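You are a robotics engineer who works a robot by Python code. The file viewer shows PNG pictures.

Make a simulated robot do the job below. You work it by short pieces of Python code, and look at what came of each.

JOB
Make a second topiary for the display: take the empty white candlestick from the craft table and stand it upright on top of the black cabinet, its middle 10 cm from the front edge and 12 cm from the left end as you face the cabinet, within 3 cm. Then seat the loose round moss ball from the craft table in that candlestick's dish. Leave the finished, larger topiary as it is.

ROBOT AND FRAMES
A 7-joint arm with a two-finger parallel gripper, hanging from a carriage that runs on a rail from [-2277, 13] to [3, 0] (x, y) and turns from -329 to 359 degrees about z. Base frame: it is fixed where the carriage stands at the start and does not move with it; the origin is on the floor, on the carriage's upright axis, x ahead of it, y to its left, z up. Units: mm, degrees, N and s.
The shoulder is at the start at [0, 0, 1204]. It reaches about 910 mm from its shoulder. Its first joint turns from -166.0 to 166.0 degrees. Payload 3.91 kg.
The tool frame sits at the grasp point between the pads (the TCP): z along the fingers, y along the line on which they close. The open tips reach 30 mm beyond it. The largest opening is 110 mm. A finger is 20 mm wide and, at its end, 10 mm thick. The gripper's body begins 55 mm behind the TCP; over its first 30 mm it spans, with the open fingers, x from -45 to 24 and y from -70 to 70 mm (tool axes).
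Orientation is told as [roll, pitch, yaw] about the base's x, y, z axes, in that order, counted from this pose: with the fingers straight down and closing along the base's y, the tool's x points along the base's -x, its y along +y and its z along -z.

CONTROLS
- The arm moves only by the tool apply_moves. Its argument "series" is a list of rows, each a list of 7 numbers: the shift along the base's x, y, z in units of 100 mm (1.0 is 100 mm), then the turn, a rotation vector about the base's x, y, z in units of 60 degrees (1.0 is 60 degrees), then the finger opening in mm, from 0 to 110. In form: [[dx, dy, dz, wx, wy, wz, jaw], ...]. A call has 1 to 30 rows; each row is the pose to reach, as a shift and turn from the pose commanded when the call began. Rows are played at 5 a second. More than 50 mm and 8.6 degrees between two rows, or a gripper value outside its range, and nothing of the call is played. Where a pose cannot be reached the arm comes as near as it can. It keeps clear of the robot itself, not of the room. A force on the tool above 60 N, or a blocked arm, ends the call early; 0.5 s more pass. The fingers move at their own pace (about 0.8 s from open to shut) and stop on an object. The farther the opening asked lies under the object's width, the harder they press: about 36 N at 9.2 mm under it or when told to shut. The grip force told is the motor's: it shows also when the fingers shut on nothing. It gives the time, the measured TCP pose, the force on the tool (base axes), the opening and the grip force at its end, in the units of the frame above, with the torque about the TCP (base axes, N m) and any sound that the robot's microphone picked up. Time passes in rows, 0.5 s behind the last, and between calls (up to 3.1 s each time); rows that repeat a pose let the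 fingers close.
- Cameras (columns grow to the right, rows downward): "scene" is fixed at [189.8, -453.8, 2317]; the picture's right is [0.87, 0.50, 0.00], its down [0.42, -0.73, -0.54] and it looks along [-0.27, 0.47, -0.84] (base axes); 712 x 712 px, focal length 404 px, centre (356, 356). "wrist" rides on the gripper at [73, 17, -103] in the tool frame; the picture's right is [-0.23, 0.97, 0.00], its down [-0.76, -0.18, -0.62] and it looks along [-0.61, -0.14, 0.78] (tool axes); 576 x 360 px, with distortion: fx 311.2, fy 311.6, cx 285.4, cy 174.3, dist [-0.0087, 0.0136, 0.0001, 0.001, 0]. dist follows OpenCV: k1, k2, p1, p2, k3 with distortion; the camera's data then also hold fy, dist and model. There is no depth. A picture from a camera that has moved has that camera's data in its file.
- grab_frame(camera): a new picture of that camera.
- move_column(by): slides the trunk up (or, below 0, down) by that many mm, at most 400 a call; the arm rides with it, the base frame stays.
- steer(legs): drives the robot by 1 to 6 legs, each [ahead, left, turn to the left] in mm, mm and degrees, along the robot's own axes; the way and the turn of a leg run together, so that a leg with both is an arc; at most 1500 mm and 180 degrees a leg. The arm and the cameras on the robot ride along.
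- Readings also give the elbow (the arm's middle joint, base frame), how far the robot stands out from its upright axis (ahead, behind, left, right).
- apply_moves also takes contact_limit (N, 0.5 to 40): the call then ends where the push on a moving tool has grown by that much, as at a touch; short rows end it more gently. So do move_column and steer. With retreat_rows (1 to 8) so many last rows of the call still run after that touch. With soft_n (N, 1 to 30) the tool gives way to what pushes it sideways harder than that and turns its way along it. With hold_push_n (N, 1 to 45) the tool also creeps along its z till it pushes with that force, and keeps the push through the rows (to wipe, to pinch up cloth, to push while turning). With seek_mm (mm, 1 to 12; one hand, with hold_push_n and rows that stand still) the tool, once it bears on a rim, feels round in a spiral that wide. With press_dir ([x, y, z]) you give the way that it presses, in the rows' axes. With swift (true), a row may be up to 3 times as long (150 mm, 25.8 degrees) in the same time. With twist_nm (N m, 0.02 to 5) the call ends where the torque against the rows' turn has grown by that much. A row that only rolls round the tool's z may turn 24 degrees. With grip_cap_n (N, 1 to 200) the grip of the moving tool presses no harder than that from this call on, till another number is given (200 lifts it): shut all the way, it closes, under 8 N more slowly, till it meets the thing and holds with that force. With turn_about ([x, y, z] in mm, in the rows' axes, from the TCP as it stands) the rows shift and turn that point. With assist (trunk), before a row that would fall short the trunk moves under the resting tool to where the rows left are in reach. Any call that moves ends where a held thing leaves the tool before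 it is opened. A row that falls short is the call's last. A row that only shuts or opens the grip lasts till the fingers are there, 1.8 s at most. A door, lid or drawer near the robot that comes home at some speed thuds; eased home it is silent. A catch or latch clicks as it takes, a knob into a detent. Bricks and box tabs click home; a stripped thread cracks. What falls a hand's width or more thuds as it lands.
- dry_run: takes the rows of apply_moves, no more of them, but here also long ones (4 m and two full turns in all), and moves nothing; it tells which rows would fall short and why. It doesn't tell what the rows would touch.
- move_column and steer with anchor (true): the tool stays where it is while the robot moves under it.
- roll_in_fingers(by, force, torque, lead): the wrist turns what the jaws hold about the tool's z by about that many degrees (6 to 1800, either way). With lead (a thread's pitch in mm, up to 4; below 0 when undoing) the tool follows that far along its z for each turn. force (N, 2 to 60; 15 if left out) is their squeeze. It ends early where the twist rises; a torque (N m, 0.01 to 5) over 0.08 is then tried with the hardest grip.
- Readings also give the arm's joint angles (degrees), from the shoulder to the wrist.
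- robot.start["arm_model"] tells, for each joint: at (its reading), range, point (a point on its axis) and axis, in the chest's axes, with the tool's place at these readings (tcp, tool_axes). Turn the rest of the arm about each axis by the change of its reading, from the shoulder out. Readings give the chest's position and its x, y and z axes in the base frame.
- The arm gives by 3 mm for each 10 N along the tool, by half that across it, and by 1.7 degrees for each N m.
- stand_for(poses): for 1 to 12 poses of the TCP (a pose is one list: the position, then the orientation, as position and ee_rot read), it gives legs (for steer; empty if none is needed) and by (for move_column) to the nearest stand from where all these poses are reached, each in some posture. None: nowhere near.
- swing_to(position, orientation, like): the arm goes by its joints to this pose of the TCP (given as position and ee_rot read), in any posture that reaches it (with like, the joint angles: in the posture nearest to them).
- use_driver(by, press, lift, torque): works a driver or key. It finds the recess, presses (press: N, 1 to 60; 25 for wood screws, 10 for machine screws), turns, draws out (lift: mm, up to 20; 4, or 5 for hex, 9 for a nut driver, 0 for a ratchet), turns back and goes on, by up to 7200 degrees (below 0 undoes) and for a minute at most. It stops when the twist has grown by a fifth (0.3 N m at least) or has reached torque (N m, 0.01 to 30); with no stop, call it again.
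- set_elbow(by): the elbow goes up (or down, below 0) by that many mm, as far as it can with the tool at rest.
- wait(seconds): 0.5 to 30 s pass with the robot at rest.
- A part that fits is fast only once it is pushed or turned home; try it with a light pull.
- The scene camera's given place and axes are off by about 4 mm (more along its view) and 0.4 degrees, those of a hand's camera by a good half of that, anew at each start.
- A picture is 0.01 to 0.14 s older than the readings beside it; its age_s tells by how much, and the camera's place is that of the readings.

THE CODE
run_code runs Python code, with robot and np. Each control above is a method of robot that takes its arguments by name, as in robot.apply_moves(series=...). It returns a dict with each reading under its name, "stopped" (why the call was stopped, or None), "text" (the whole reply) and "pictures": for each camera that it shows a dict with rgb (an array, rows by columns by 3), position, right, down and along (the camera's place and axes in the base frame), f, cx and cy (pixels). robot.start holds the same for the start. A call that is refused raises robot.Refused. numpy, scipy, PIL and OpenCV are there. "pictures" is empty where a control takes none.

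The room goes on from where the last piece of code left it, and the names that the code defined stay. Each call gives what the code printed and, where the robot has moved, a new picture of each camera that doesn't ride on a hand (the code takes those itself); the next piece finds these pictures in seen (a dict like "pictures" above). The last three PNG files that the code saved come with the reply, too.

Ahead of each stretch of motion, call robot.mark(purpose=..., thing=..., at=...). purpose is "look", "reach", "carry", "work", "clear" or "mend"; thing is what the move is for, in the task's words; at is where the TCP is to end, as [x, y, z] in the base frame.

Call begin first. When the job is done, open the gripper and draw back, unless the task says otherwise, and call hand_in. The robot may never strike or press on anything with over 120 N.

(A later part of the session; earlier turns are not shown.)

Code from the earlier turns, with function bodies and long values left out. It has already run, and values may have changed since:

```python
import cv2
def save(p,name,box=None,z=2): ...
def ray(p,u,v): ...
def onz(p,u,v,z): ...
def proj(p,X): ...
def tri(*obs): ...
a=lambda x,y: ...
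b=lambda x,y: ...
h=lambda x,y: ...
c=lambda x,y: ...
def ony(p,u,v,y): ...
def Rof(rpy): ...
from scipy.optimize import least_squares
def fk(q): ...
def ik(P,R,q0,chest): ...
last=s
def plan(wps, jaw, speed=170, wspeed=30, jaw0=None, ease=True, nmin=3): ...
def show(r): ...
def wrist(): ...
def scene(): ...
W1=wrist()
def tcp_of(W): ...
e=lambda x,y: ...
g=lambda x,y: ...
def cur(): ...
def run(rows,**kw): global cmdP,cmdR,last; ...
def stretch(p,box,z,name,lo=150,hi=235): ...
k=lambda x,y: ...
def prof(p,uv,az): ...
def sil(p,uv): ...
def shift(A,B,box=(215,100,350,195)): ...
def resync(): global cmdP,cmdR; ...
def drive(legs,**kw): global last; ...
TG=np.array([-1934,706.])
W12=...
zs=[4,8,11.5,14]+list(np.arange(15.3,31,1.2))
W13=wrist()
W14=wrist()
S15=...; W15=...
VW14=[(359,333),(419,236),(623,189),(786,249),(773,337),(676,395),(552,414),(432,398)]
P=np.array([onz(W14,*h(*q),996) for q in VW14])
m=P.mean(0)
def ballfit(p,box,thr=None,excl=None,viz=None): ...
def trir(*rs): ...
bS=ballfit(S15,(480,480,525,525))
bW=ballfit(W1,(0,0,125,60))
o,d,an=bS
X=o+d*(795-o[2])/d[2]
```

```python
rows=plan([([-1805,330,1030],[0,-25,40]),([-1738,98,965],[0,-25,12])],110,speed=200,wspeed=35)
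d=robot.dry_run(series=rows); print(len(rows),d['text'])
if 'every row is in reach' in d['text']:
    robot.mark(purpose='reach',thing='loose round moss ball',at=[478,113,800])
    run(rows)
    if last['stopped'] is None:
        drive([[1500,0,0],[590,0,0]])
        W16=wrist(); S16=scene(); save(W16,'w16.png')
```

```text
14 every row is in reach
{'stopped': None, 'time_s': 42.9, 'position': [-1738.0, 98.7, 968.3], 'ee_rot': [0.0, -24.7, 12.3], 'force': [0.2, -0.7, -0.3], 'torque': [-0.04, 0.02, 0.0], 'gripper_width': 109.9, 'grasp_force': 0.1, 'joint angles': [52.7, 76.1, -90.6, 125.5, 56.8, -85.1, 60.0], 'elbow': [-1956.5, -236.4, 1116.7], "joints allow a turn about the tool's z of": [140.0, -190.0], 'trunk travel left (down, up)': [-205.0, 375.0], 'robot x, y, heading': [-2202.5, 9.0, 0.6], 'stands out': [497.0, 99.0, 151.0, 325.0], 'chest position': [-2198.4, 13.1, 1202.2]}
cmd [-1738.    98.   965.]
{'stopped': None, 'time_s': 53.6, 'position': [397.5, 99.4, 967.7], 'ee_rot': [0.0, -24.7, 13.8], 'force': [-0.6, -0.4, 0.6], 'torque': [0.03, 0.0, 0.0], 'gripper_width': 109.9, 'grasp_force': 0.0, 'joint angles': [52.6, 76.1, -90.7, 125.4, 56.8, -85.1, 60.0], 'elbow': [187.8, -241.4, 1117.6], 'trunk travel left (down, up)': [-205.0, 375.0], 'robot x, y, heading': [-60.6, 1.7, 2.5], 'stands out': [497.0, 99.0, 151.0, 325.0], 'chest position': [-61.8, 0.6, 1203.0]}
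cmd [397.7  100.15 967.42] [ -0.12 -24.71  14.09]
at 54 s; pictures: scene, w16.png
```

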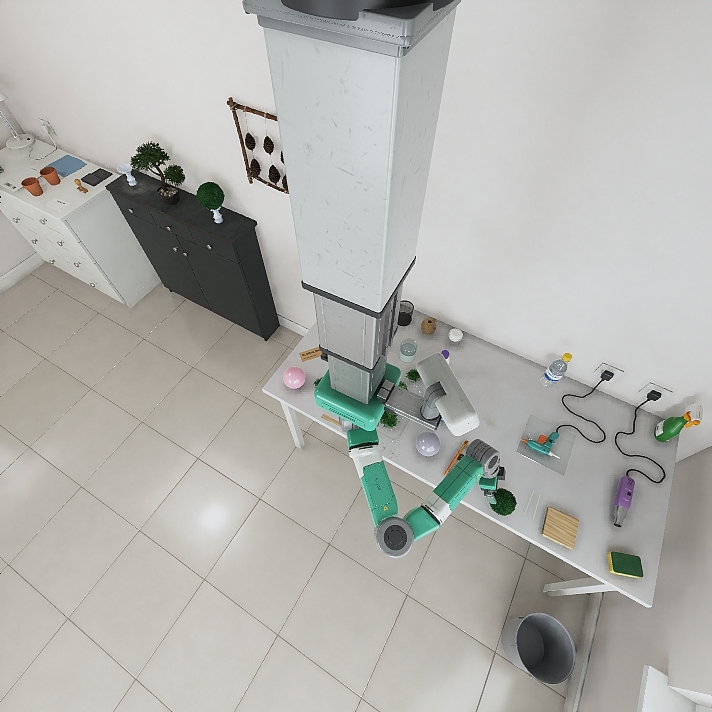

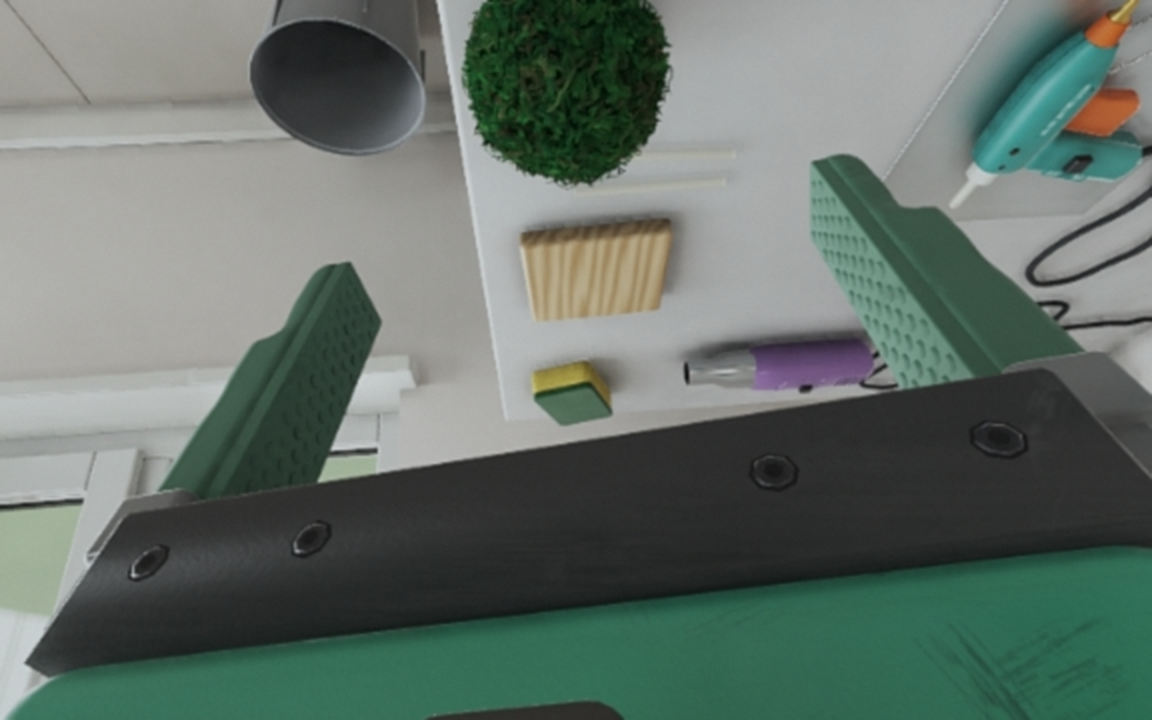

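```python
bW2=ballfit(W16,(225,0,345,100),thr=250)
print(trir(bS,bW2)); print(trir(bW,bW2)); print(trir(bS,bW,bW2))
for z in (790,793,796):
    o,d,an=bW2; X=o+d*(z-o[2])/d[2]; print(X,np.linalg.norm(X-o)*np.sin(an))
```

```text
(array([480.79, 113.24, 791.75]), [np.float64(46.16074747450394), np.float64(45.597411936017586)], [np.float64(3.7929555317909407), np.float64(3.792955531790924)])
(array([487.93, 116.47, 791.19]), [np.float64(40.68358007474406), np.float64(46.36489121684246)], [np.float64(3.276205990730528), np.float64(3.2762059907306678)])
(array([484.33, 114.56, 791.61]), [np.float64(46.19463918916718), np.float64(40.481487142681125), np.float64(45.95767745754212)], [np.float64(6.701111277754152), np.float64(6.3296310737248085), np.float64(2.2600687389890606)])
[484.72 116.85 790.  ] 46.20594726944071
[482.29 116.51 793.  ] 45.63290947775687
[479.86 116.17 796.  ] 45.05987168607303
at 54 s; pictures: none, as the robot has not moved
```

```python
cmdP=np.array([397.7,99.5,965.5]); cmdR=Rof([0,-25,13.6])
B=np.array([482,116.3,793.]); rp=[0,-25,13.6]; zt=Rof(rp)[:,2]
G=B-14.5*zt-np.array([0,0,1]); print(G)
rows=plan([(G-65*zt,rp),(G,rp)],110,speed=100)
d=robot.dry_run(series=rows); print(len(rows),d['text'])
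if 'every row is in reach' in d['text']:
    robot.mark(purpose='reach',thing='loose round moss ball',at=G.tolist())
    run(rows)
    W17=wrist(); print(tcp_of(W17)); save(W17,'w17.png')
```

```text
[476.04 114.86 805.14]
9 every row is in reach
{'stopped': None, 'time_s': 55.8, 'position': [477.1, 117.6, 806.4], 'ee_rot': [0.0, -24.6, 13.8], 'force': [0.9, 0.2, 0.3], 'torque': [-0.01, 0.03, 0.0], 'gripper_width': 109.9, 'grasp_force': 0.1, 'joint angles': [44.3, 65.5, -101.5, 99.3, 44.4, -67.6, 52.3], 'elbow': [198.8, -188.0, 1046.5], "joints allow a turn about the tool's z of": [160.0, -270.0], 'trunk travel left (down, up)': [-205.0, 375.0], 'robot x, y, heading': [-60.2, 1.7, 2.5], 'stands out': [576.0, 100.0, 165.0, 272.0], 'chest position': [-61.3, 0.5, 1202.5]}
cmd [476.04 114.86 805.14]
(array([476.41, 117.04, 805.2 ]), array([ -0.08, -24.53,  14.04]))
at 56 s; pictures: scene, w17.png
```

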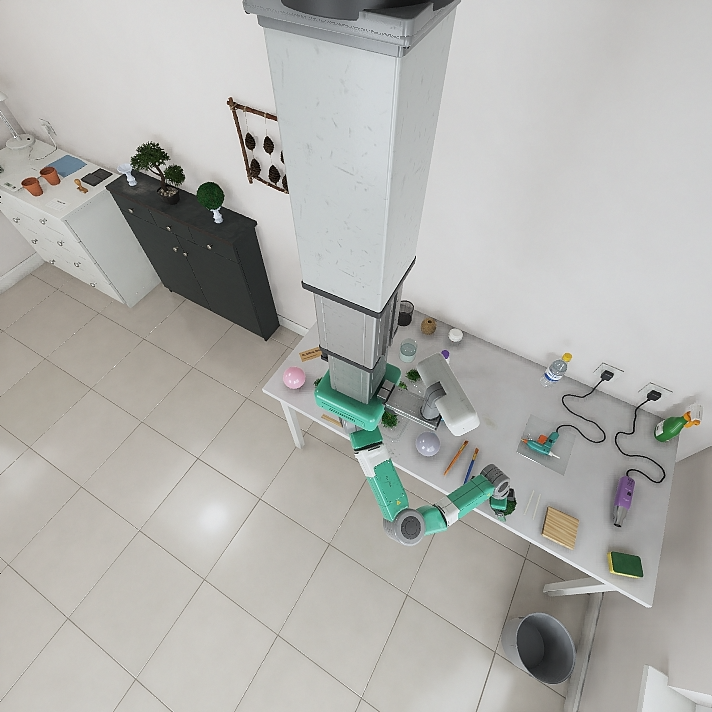

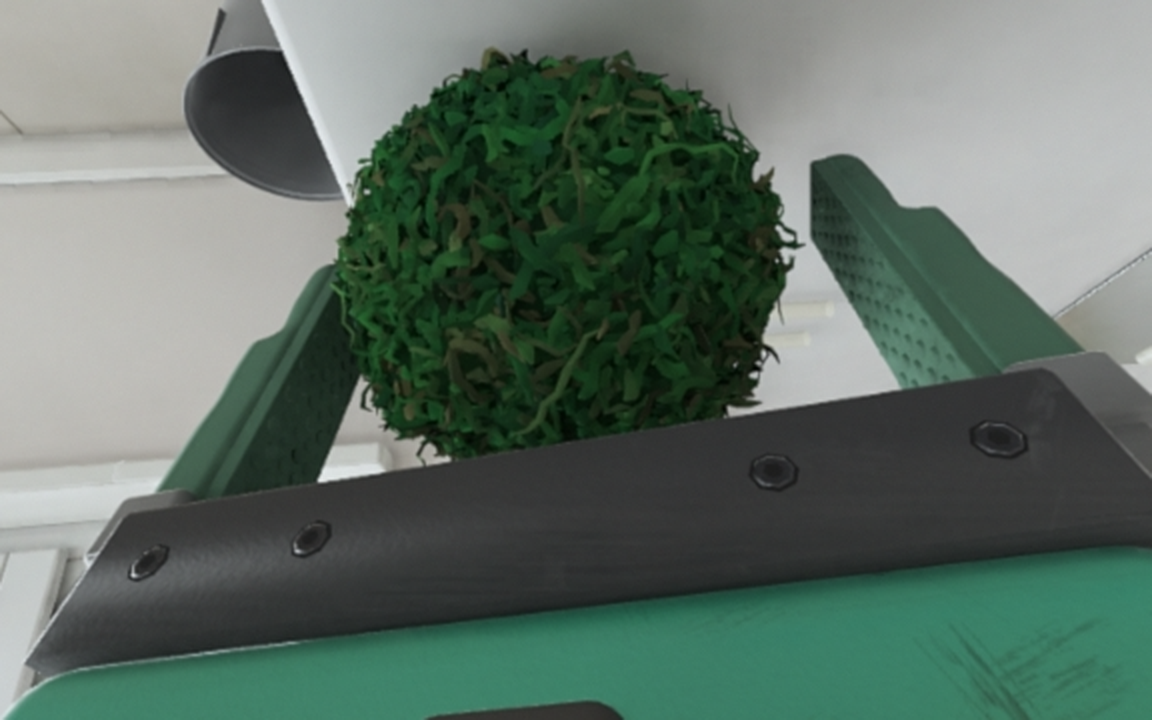

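```python
def ballfit2(p,excl,viz=None):
    im=cv2.GaussianBlur(p['rgb'],(0,0),0.7).astype(float)
    m=((im[...,1]>1.25*im[...,2]+1)&(im.sum(2)<290))|(im.sum(2)<45)
    yy,xx=np.mgrid[:360,:576]; m&=((xx-282)**2+(yy-135)**2<128**2)
    m=cv2.morphologyEx(m.astype(np.uint8),cv2.MORPH_CLOSE,np.ones((3,3)))
    cs,_=cv2.findContours(m,cv2.RETR_EXTERNAL,cv2.CHAIN_APPROX_NONE)
    cc=np.array([q for q in max(cs,key=cv2.contourArea)[:,0] if not excl(*q)])
    D=np.array([ray(p,*map(float,q))[1] for q in cc])
    n=np.linalg.lstsq(D,np.ones(len(D)),rcond=None)[0]
    f=lambda x:np.arccos(D@(x[:3]/np.linalg.norm(x[:3])))-x[3]
    x=least_squares(f,np.r_[n/np.linalg.norm(n),np.arccos(1/np.linalg.norm(n))],loss='soft_l1',f_scale=0.005).x
    if viz:
        v=p['rgb'].copy(); v[cc[:,1],cc[:,0]]=(255,0,0); save(v,viz)
    return np.array(p['position']),x[:3]/np.linalg.norm(x[:3]),x[3]+.5/p['f']
ex=lambda x,y:(x<190 and 128<y<192) or y>225-(x-220)*0.145
bW3=ballfit2(W17,ex,'v.png')
X,rr,er=trir(bW2,bW3); print(X,rr,er)
p,r=tcp_of(W17); R=Rof(r); print(R.T@(X-p))
for rad in (44,45,46):
    o,d,an=bW3; X=o+d*rad/np.sin(an); o2,d2,an2=bW2; print(rad,X,o2+d2*rad/np.sin(an2),R.T@(X-p))
```

```text
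[480.11 115.25 795.59] [np.float64(45.118653295994925), np.float64(45.141343103647394)] [np.float64(0.9510176723312608), np.float64(0.9510176723312253)]
[ 1.12 -2.61 10.06]
44 [477.27 114.09 797.38] [475.36 115.54 801.55] [ 3.14 -3.06  7.17]
45 [479.76 114.28 795.72] [479.6  116.13 796.31] [ 1.58 -3.47  9.71]
46 [482.26 114.48 794.06] [483.84 116.72 791.08] [ 0.03 -3.89 12.24]
at 56 s; pictures: v.png
```

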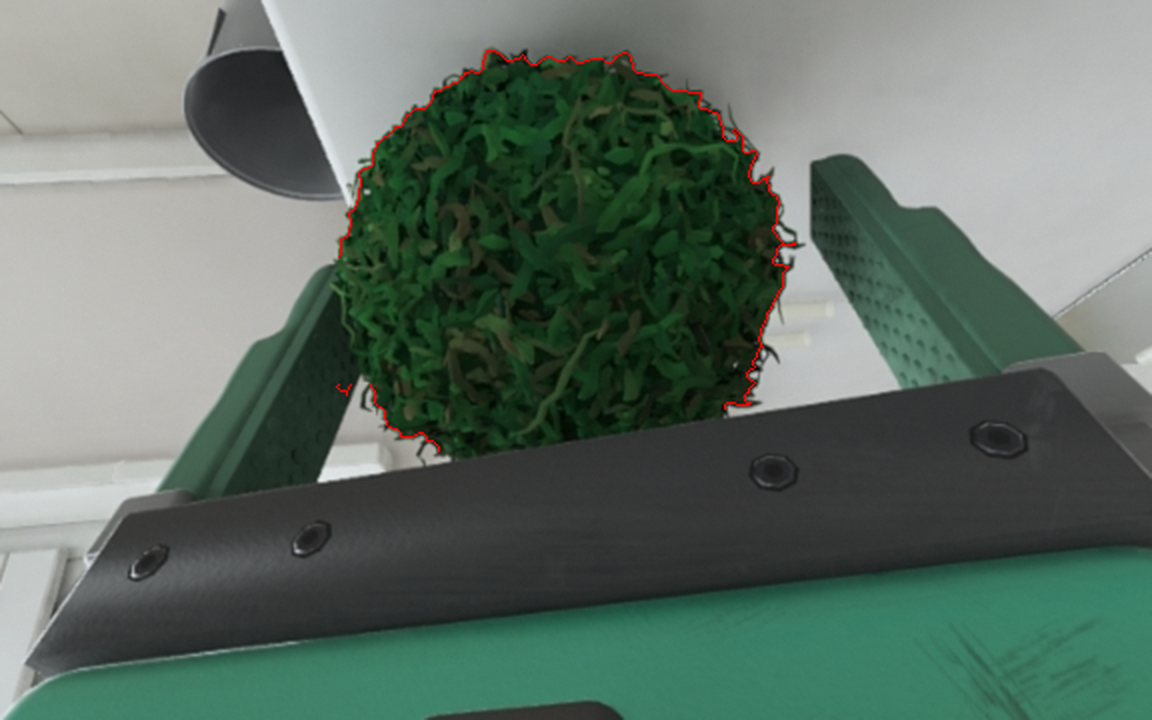

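```python
dv=R@np.array([2.3,-2.8,-2.5]); print(dv)
robot.mark(purpose='reach',thing='loose round moss ball',at=(cmdP+dv).tolist())
d=[*(dv/100).tolist(),0,0,0]
run([d+[102],d+[0]],grip_cap_n=28)
W18=wrist(); print(tcp_of(W18)); save(W18,'w18.png'); graspP=np.array(last['position'])
if 70<last['gripper_width']<98:
    robot.mark(purpose='carry',thing='loose round moss ball',at=[-1935,703,1033])
    run([[0,0,z,0,0,0,0] for z in (0.03,0.08,0.15)])
    W19=wrist(); print(tcp_of(W19)); save(W19,'w19.png')
```

```text
[-2.36 -3.47  1.32]
{'stopped': None, 'time_s': 59.6, 'position': [472.4, 111.9, 808.6], 'ee_rot': [0.0, -24.6, 13.8], 'force': [-0.5, -0.4, 0.1], 'torque': [0.05, -0.02, 0.02], 'gripper_width': 46.6, 'grasp_force': 16.1, 'joint angles': [45.4, 65.5, -101.6, 100.4, 44.4, -67.9, 52.2], 'elbow': [197.1, -192.2, 1048.9], "joints allow a turn about the tool's z of": [160.0, -270.0], 'trunk travel left (down, up)': [-205.0, 375.0], 'robot x, y, heading': [-60.2, 1.7, 2.5], 'stands out': [566.0, 100.0, 144.0, 277.0], 'chest position': [-61.3, 0.5, 1202.5]}
cmd [473.68 111.39 806.46]
(array([473.76, 112.66, 807.01]), array([ -0.1 , -24.59,  14.06]))
at 60 s; pictures: scene, w18.png
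```

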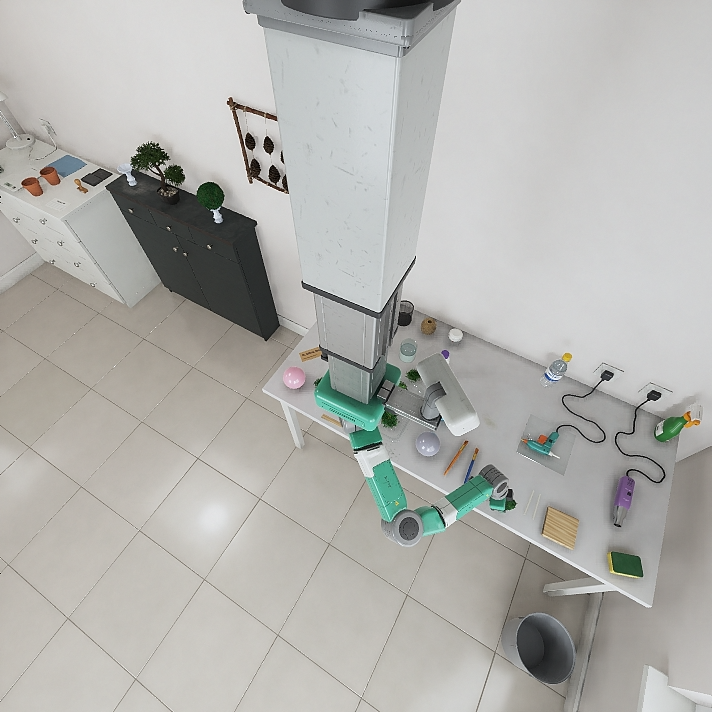

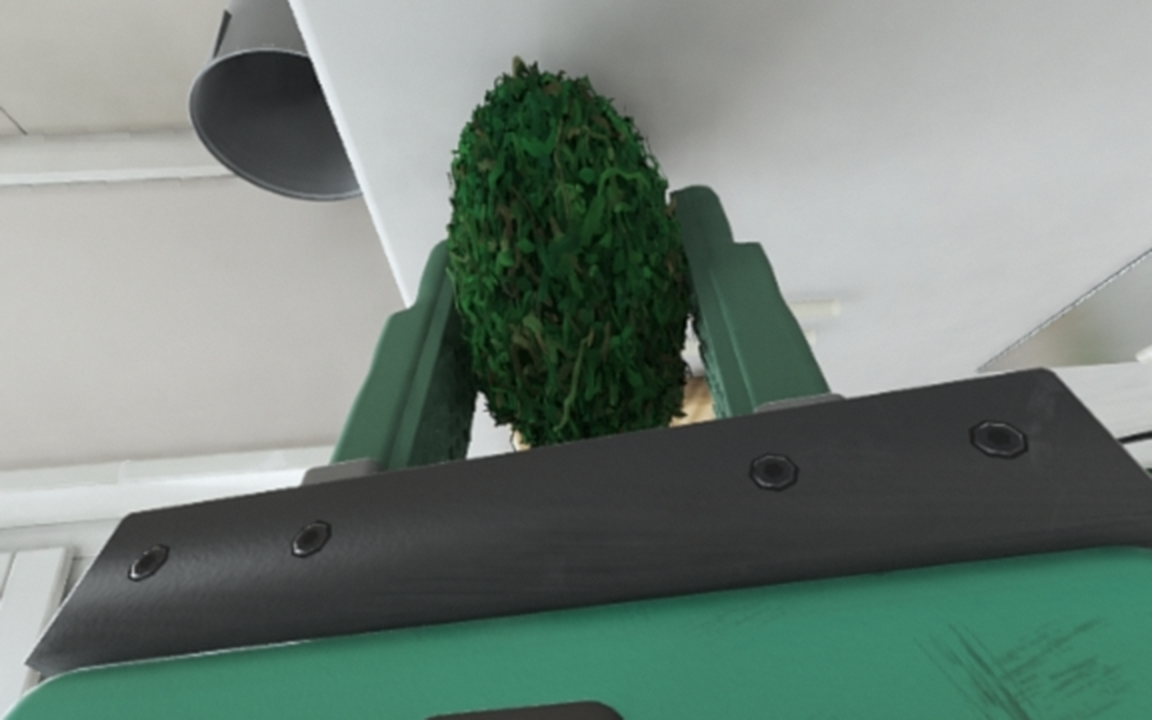

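```python
robot.mark(purpose='mend',thing='loose round moss ball',at=cmdP.tolist())
run([[0,0,0,0,0,0,70]])
W19=wrist(); print(tcp_of(W19)); save(W19,'w19.png')
```

```text
{'stopped': None, 'time_s': 60.2, 'position': [472.6, 112.0, 809.0], 'ee_rot': [0.0, -24.7, 13.8], 'force': [-1.2, 0.0, 3.0], 'mean force': [0.04, 0.21, 0.27], 'torque': [0.01, 0.01, -0.02], 'gripper_width': 69.9, 'grasp_force': 1.5, 'joint angles': [45.4, 65.5, -101.6, 100.5, 44.4, -67.9, 52.2], 'elbow': [194.7, -194.4, 1050.2], "joints allow a turn about the tool's z of": [160.0, -270.0], 'trunk travel left (down, up)': [-205.0, 375.0], 'robot x, y, heading': [-60.2, 1.7, 2.5], 'stands out': [569.0, 100.0, 144.0, 277.0], 'chest position': [-61.2, 1.2, 1202.3]}
cmd [473.68 111.39 806.46]
(array([473.91, 112.68, 807.48]), array([ -0.09, -24.62,  14.06]))
at 60 s; pictures: scene, w19.png
```

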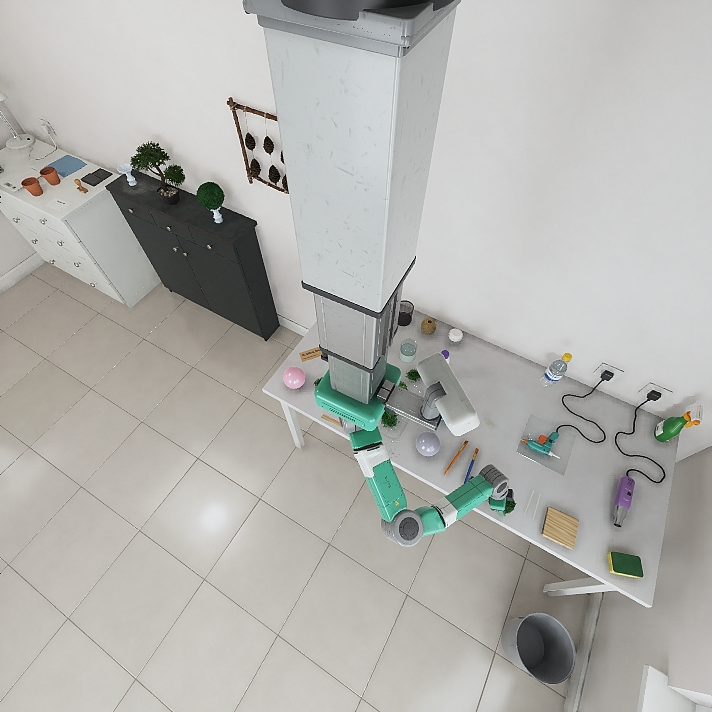

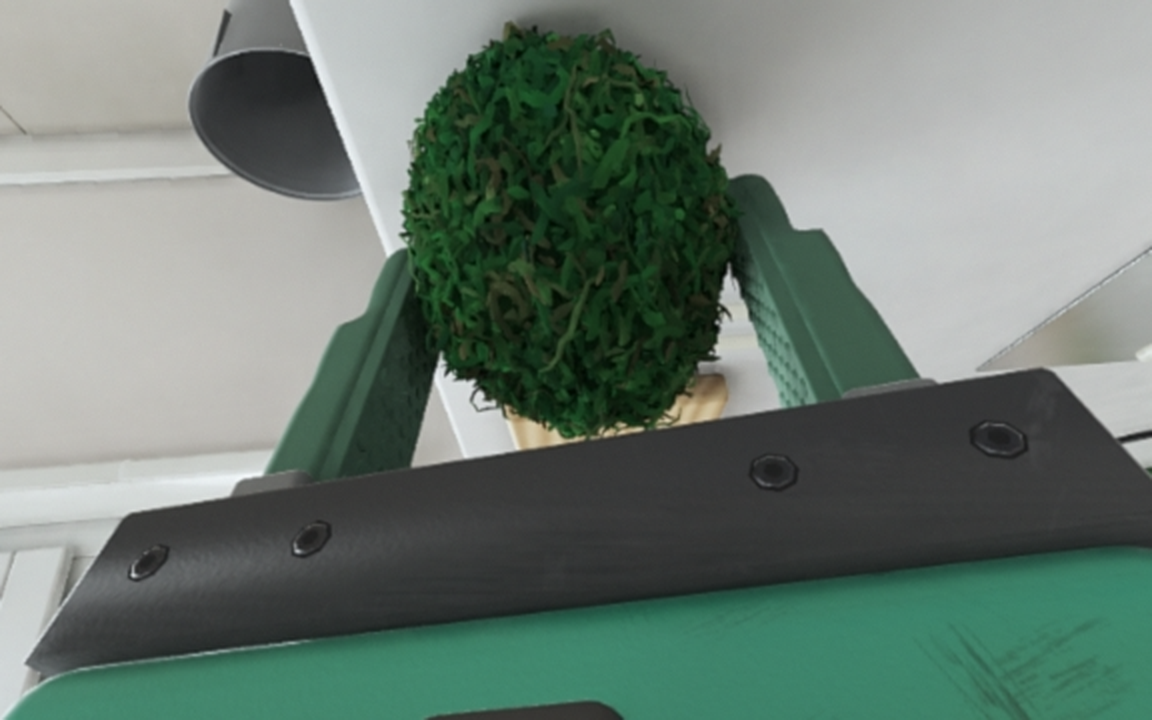

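```python
W20=wrist(); S20=scene(); print(tcp_of(W20))
def overlay(W,cen,ry,name,w,rad=45):
    p,r=tcp_of(W);R=Rof(r)
    im=cv2.resize(W['rgb'],None,fx=2,fy=2,interpolation=cv2.INTER_CUBIC)
    U=np.random.RandomState(0).randn(6000,3);U/=np.linalg.norm(U,axis=1)[:,None]
    uv=(proj(W,p+(U*[rad,ry,rad]+cen)@R.T)+.5)*2
    cv2.polylines(im,[cv2.convexHull(uv.round().astype(np.int32))],True,(255,0,0),1)
    save(im,name,z=1)
overlay(W20,[0,-1,13],37,'w20.png',70); overlay(W18,[0,-1,13],24,'w18.png',46)
save(S20,'s20.png',(450,450,550,540),10)
```

```text
(array([473.91, 112.68, 807.48]), array([ -0.09, -24.62,  14.06]))
at 60 s; pictures: w20.png, w18.png, s20.png
```

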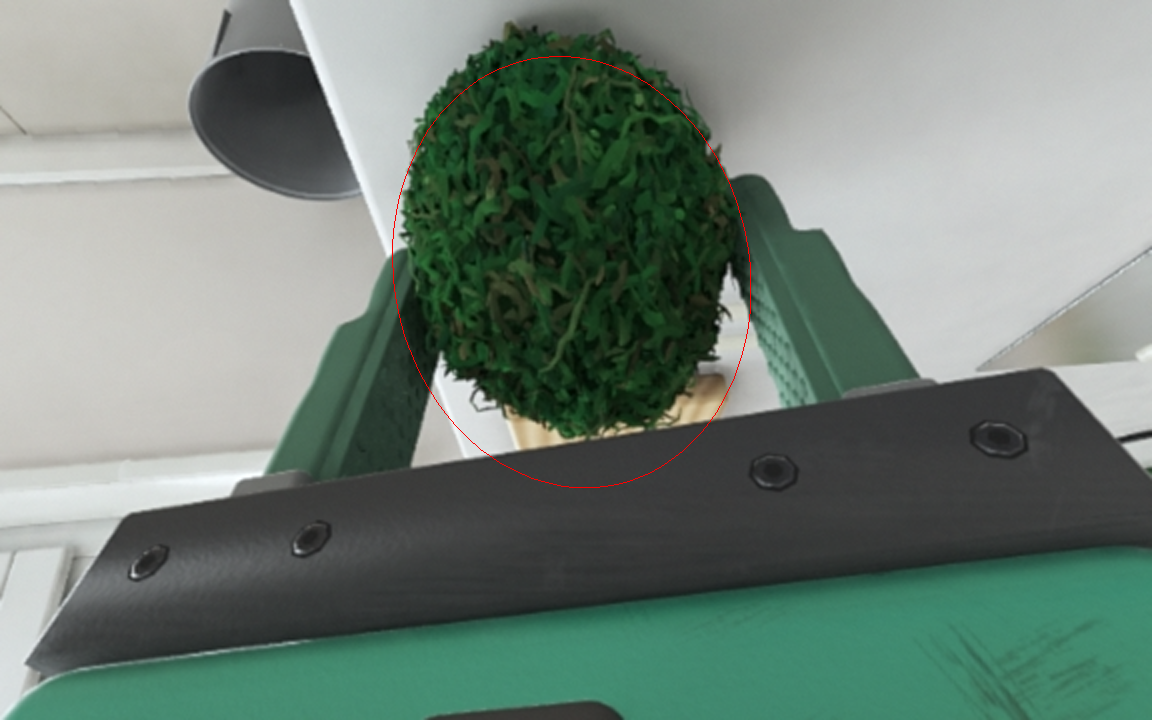

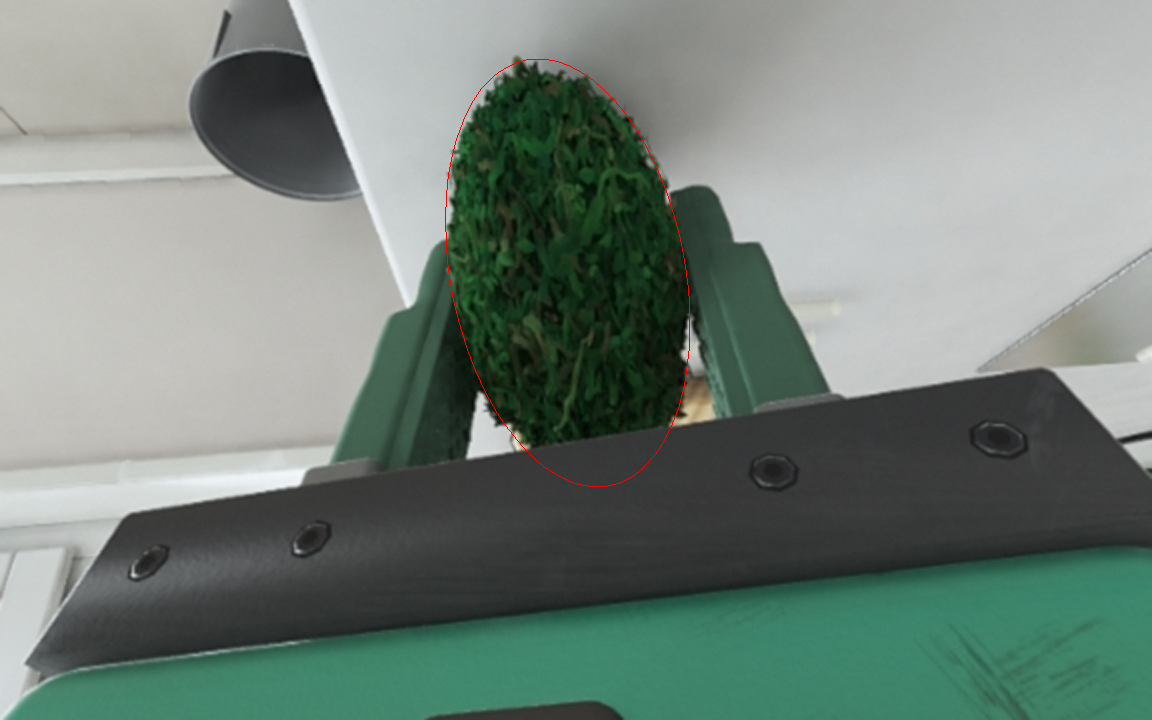

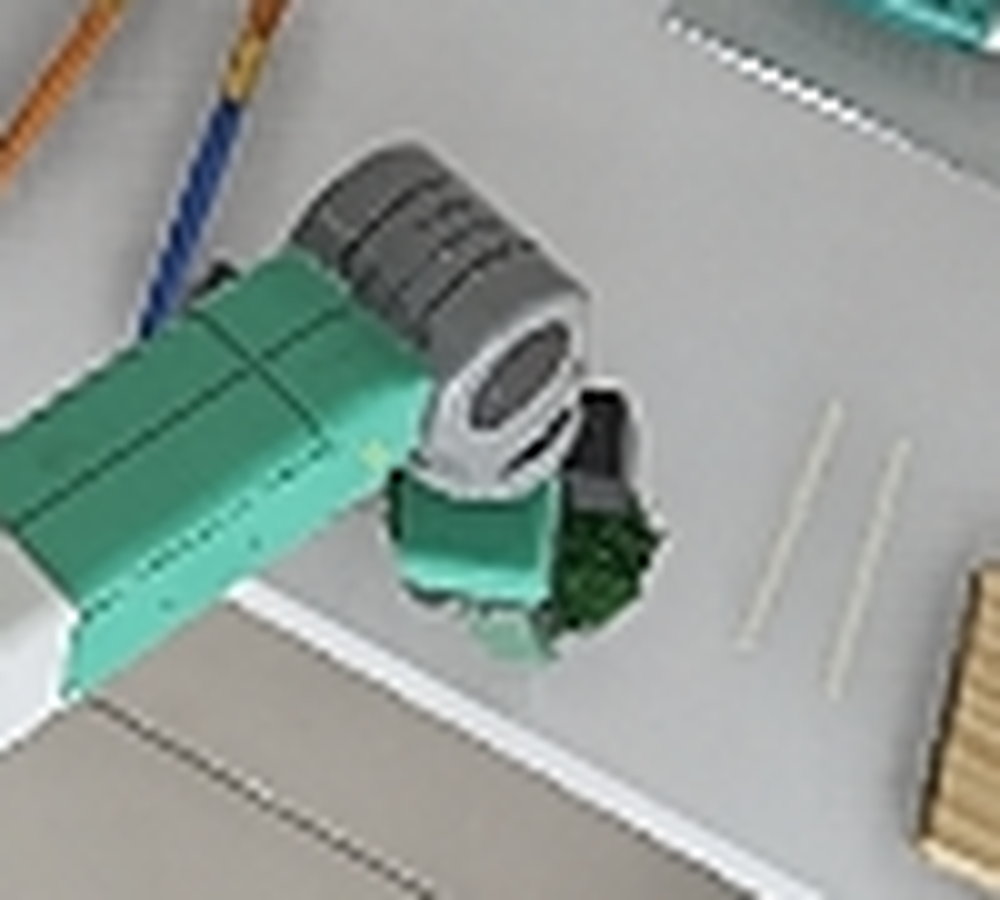

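```python
robot.mark(purpose='mend',thing='loose round moss ball',at=cmdP.tolist())
run([[0,0,0,0,0,0,w] for w in (76,82,88,94,100)])
W21=wrist(); print(tcp_of(W21)); overlay(W21,[0,-1,13],45,'w21.png',100)
```

```text
{'stopped': None, 'time_s': 62.6, 'position': [472.7, 112.0, 808.2], 'ee_rot': [0.0, -24.7, 13.8], 'force': [0.0, 0.4, 0.3], 'mean force': [-0.13, -0.09, 0.61], 'torque': [-0.05, 0.0, 0.0], 'gripper_width': 100.0, 'grasp_force': 0.0, 'joint angles': [45.4, 65.5, -101.6, 100.4, 44.3, -67.8, 52.2], 'elbow': [196.8, -193.0, 1046.0], "joints allow a turn about the tool's z of": [160.0, -270.0], 'trunk travel left (down, up)': [-205.0, 375.0], 'robot x, y, heading': [-60.2, 1.7, 2.5], 'stands out': [572.0, 100.0, 155.0, 277.0], 'chest position': [-61.3, 1.2, 1202.3]}
cmd [473.68 111.39 806.46]
(array([474.01, 112.79, 806.69]), array([ -0.08, -24.63,  14.06]))
at 63 s; pictures: scene, w21.png
```

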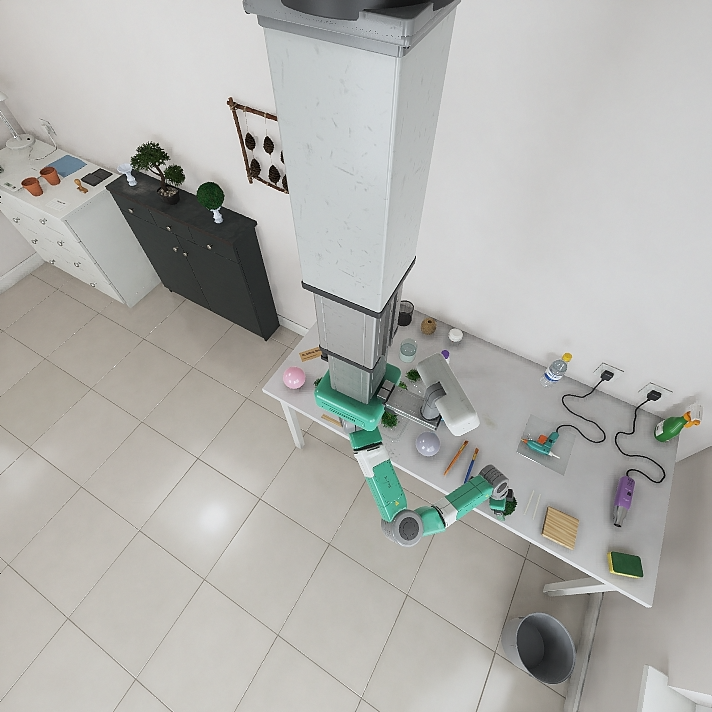

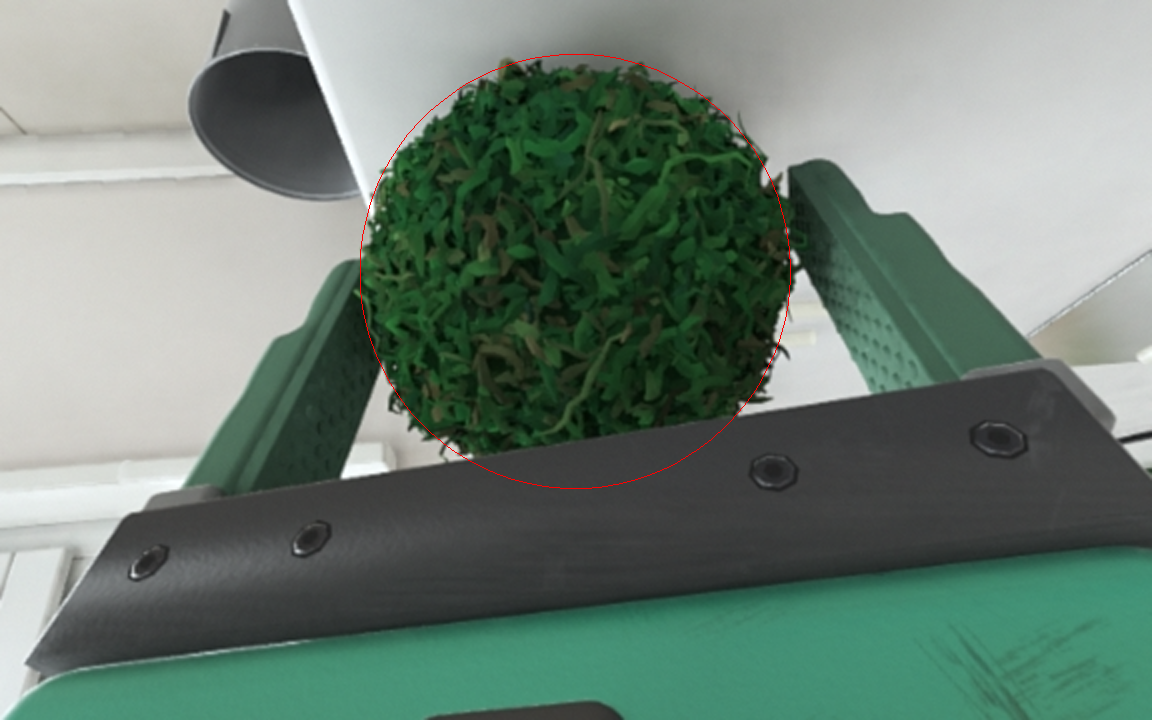

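```python
o,d,an=ballfit2(W21,lambda x,y:(x<198 and 128<y<195) or (x>388 and y<140) or y>225-(x-220)*0.145)
p,r=tcp_of(W21);R=Rof(r); print(R.T@(o+d*45.2/np.sin(an)-p))
dv=R@np.array([0,0.5,5.5])
robot.mark(purpose='reach',thing='loose round moss ball',at=(cmdP+dv).tolist())
d=[*(dv/100).tolist(),0,0,0]
run([d+[96],d+[88],d+[78],d+[68]])
W22=wrist(); print(tcp_of(W22)); overlay(W22,[0,-1,9],35,'w22.png',68); graspP=np.array(last['position'])
robot.mark(purpose='carry',thing='loose round moss ball',at=[-1935,703,1033])
run([[0,0,z,0,0,0,68] for z in (0.03,0.08,0.15)])
W23=wrist(); print(tcp_of(W23)); overlay(W23,[0,-1,9],35,'w23.png',68)
```

```text
[-2.26 -1.42 13.93]
{'stopped': None, 'time_s': 64.7, 'position': [477.8, 112.0, 803.8], 'ee_rot': [0.0, -24.6, 13.8], 'force': [0.8, 0.2, -0.6], 'mean force': [0.14, -0.05, 0.23], 'torque': [-0.01, -0.02, -0.02], 'gripper_width': 69.1, 'grasp_force': 5.6, 'joint angles': [44.9, 65.1, -101.7, 99.3, 44.1, -67.4, 51.9], 'elbow': [197.7, -188.8, 1043.8], "joints allow a turn about the tool's z of": [160.0, -270.0], 'trunk travel left (down, up)': [-205.0, 375.0], 'robot x, y, heading': [-60.2, 1.7, 2.5], 'stands out': [571.0, 100.0, 145.0, 274.0], 'chest position': [-61.3, 1.2, 1202.3]}
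cmd [475.79 112.42 801.46]
(array([476.28, 114.38, 801.08]), array([ -0.01, -24.53,  14.05]))
{'stopped': None, 'time_s': 65.7, 'position': [476.3, 111.3, 817.7], 'ee_rot': [0.0, -24.6, 13.8], 'force': [-0.6, 0.0, -0.6], 'torque': [0.01, 0.0, 0.01], 'gripper_width': 68.4, 'grasp_force': 2.4, 'joint angles': [45.4, 66.0, -100.6, 100.8, 45.2, -68.8, 51.6], 'elbow': [196.5, -194.6, 1051.0], "joints allow a turn about the tool's z of": [160.0, -260.0], 'trunk travel left (down, up)': [-205.0, 375.0], 'robot x, y, heading': [-60.2, 1.7, 2.5], 'stands out': [571.0, 100.0, 143.0, 279.0], 'chest position': [-61.3, 1.2, 1202.3]}
cmd [475.79 112.42 816.46]
(array([476.53, 111.92, 817.96]), array([ -0.12, -24.71,  13.98]))
at 66 s; pictures: scene, w22.png, w23.png
```

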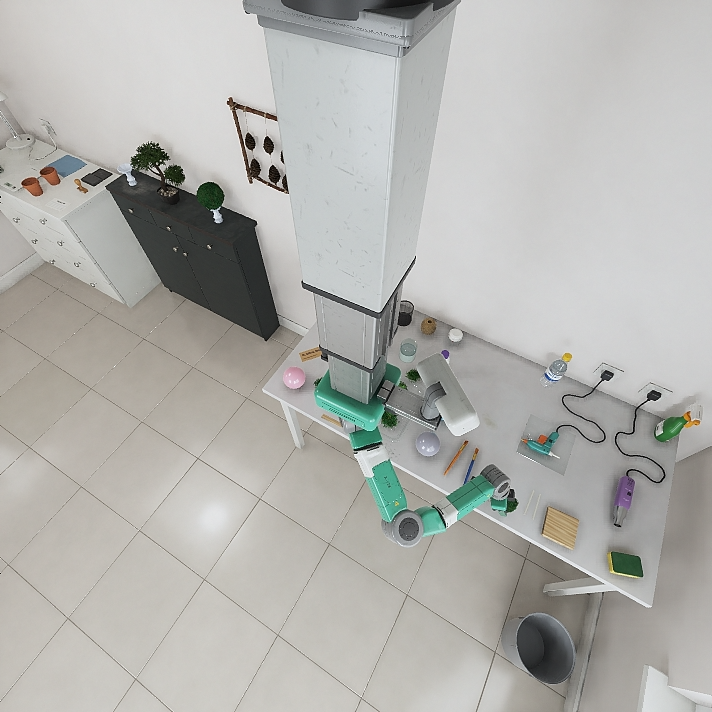

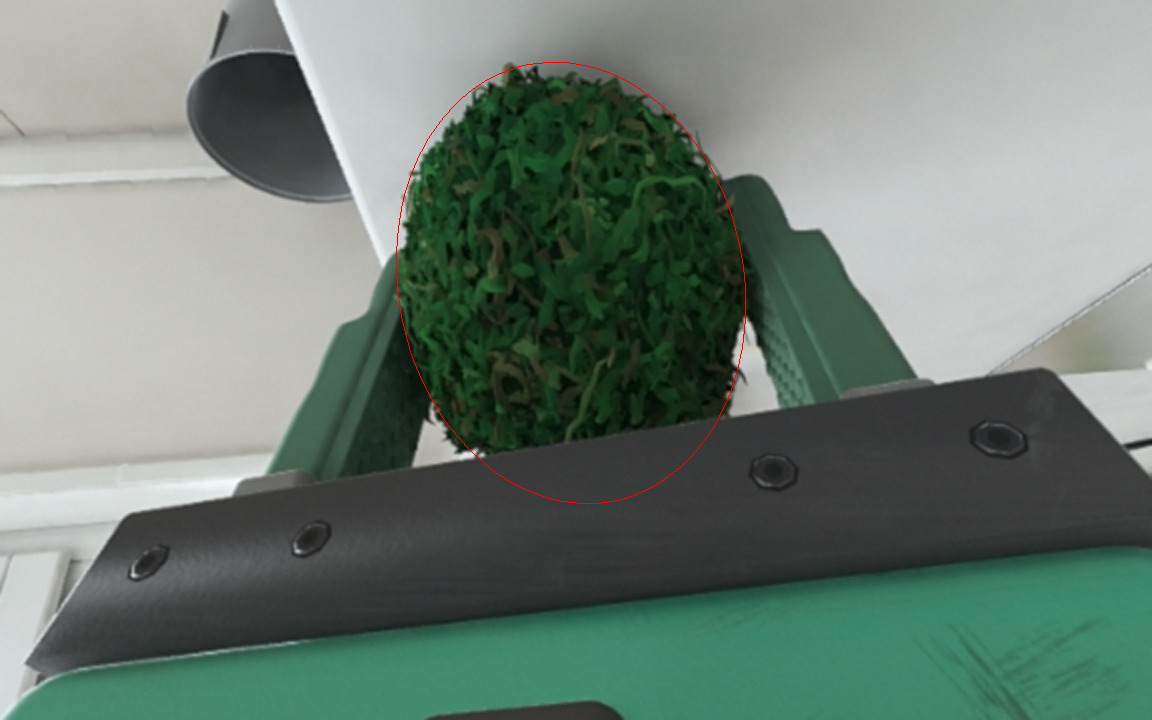

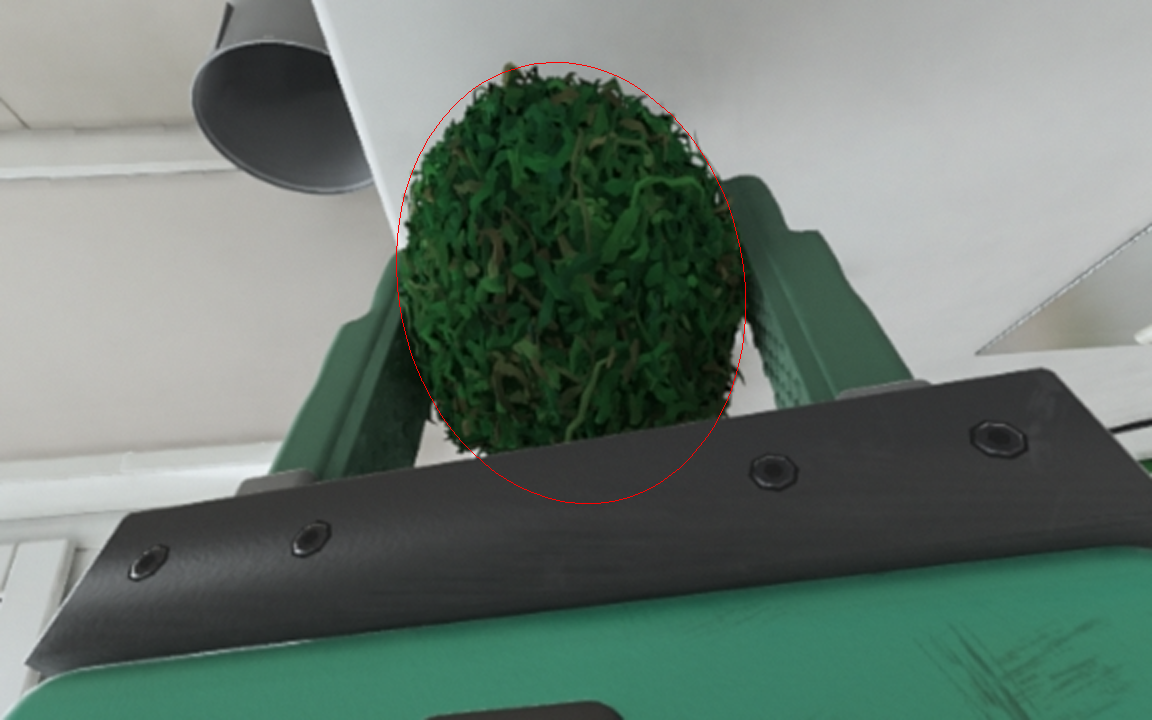

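```python
W24=wrist(); cc,sh=shift(W22,W24,(235,70,335,195)); print(cc,sh)
rows=plan([([470,122,895],[0,-25,15]),([380,275,1055],[0,-25,40]),([185,435,1125],[0,-25,73])],63,speed=130,wspeed=22)
d=robot.dry_run(series=rows); print(len(rows),d['text'])
if np.abs(sh).max()<1 and 'every row is in reach' in d['text']:
    robot.mark(purpose='carry',thing='loose round moss ball',at=[-1935,703,1033])
    run(rows)
    W25=wrist(); print(tcp_of(W25)); overlay(W25,[0,-1,9],32,'w25.png',63)
```

```text
0.9745232856206094 [-0.18  0.04]
23 every row is in reach
{'stopped': None, 'time_s': 70.8, 'position': [185.5, 435.7, 1127.6], 'ee_rot': [-0.1, -24.6, 73.3], 'force': [-0.5, 0.1, 0.5], 'torque': [-0.03, -0.01, 0.01], 'gripper_width': 64.2, 'grasp_force': 3.1, 'joint angles': [0.9, 91.6, -73.0, 116.8, 81.6, -87.1, 44.7], 'elbow': [294.2, 45.0, 1225.3], "joints allow a turn about the tool's z of": [130.0, -210.0], 'trunk travel left (down, up)': [-205.0, 375.0], 'robot x, y, heading': [-60.2, 1.7, 2.5], 'stands out': [424.0, 94.0, 457.0, 94.0], 'chest position': [-61.3, 1.3, 1201.9]}
cmd [ 185.  435. 1125.]
(array([ 183.64,  433.19, 1126.66]), array([ -0.19, -24.7 ,  73.35]))
at 71 s; pictures: scene, w25.png
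```

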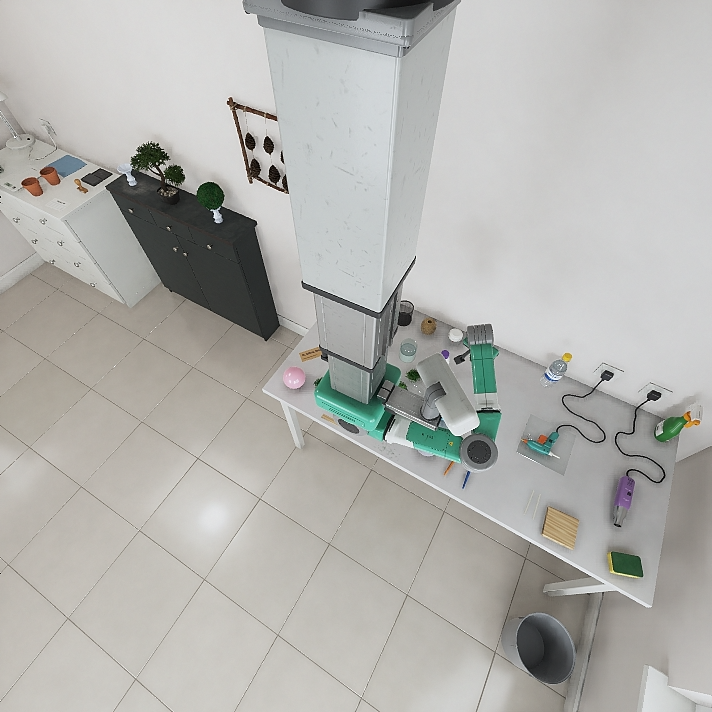

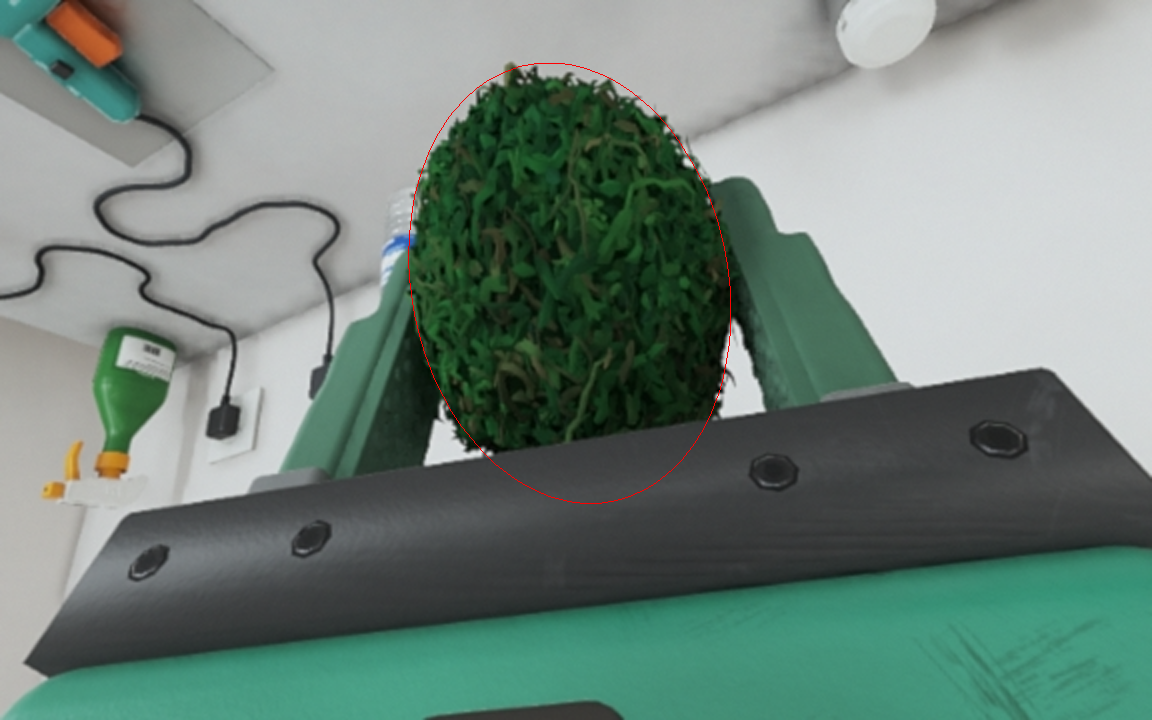

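```python
robot.mark(purpose='carry',thing='loose round moss ball',at=[-1935,703,1033])
drive([[-1500,0,0],[-625,0,0]])
W26=wrist(); print(tcp_of(W26)); overlay(W26,[0,-1,9],32,'w26.png',63)
```

```text
{'stopped': None, 'time_s': 81.5, 'position': [-2006.9, 455.5, 1126.4], 'ee_rot': [-0.2, -24.7, 75.3], 'force': [0.0, 0.2, -0.2], 'torque': [-0.01, -0.05, 0.04], 'gripper_width': 64.2, 'grasp_force': 3.9, 'joint angles': [0.9, 91.5, -73.0, 116.9, 81.5, -87.1, 44.7], 'elbow': [-1885.8, 68.5, 1221.0], 'trunk travel left (down, up)': [-204.0, 376.0], 'robot x, y, heading': [-2235.8, 11.4, 4.3], 'stands out': [424.0, 94.0, 456.0, 94.0], 'chest position': [-2238.7, 13.3, 1202.4]}
cmd [-2007.62   454.57  1126.18] [ -0.15 -24.66  75.24]
(array([-2008.35,   453.63,  1125.96]), array([ -0.15, -24.66,  75.24]))
at 81 s; pictures: scene, w26.png
```

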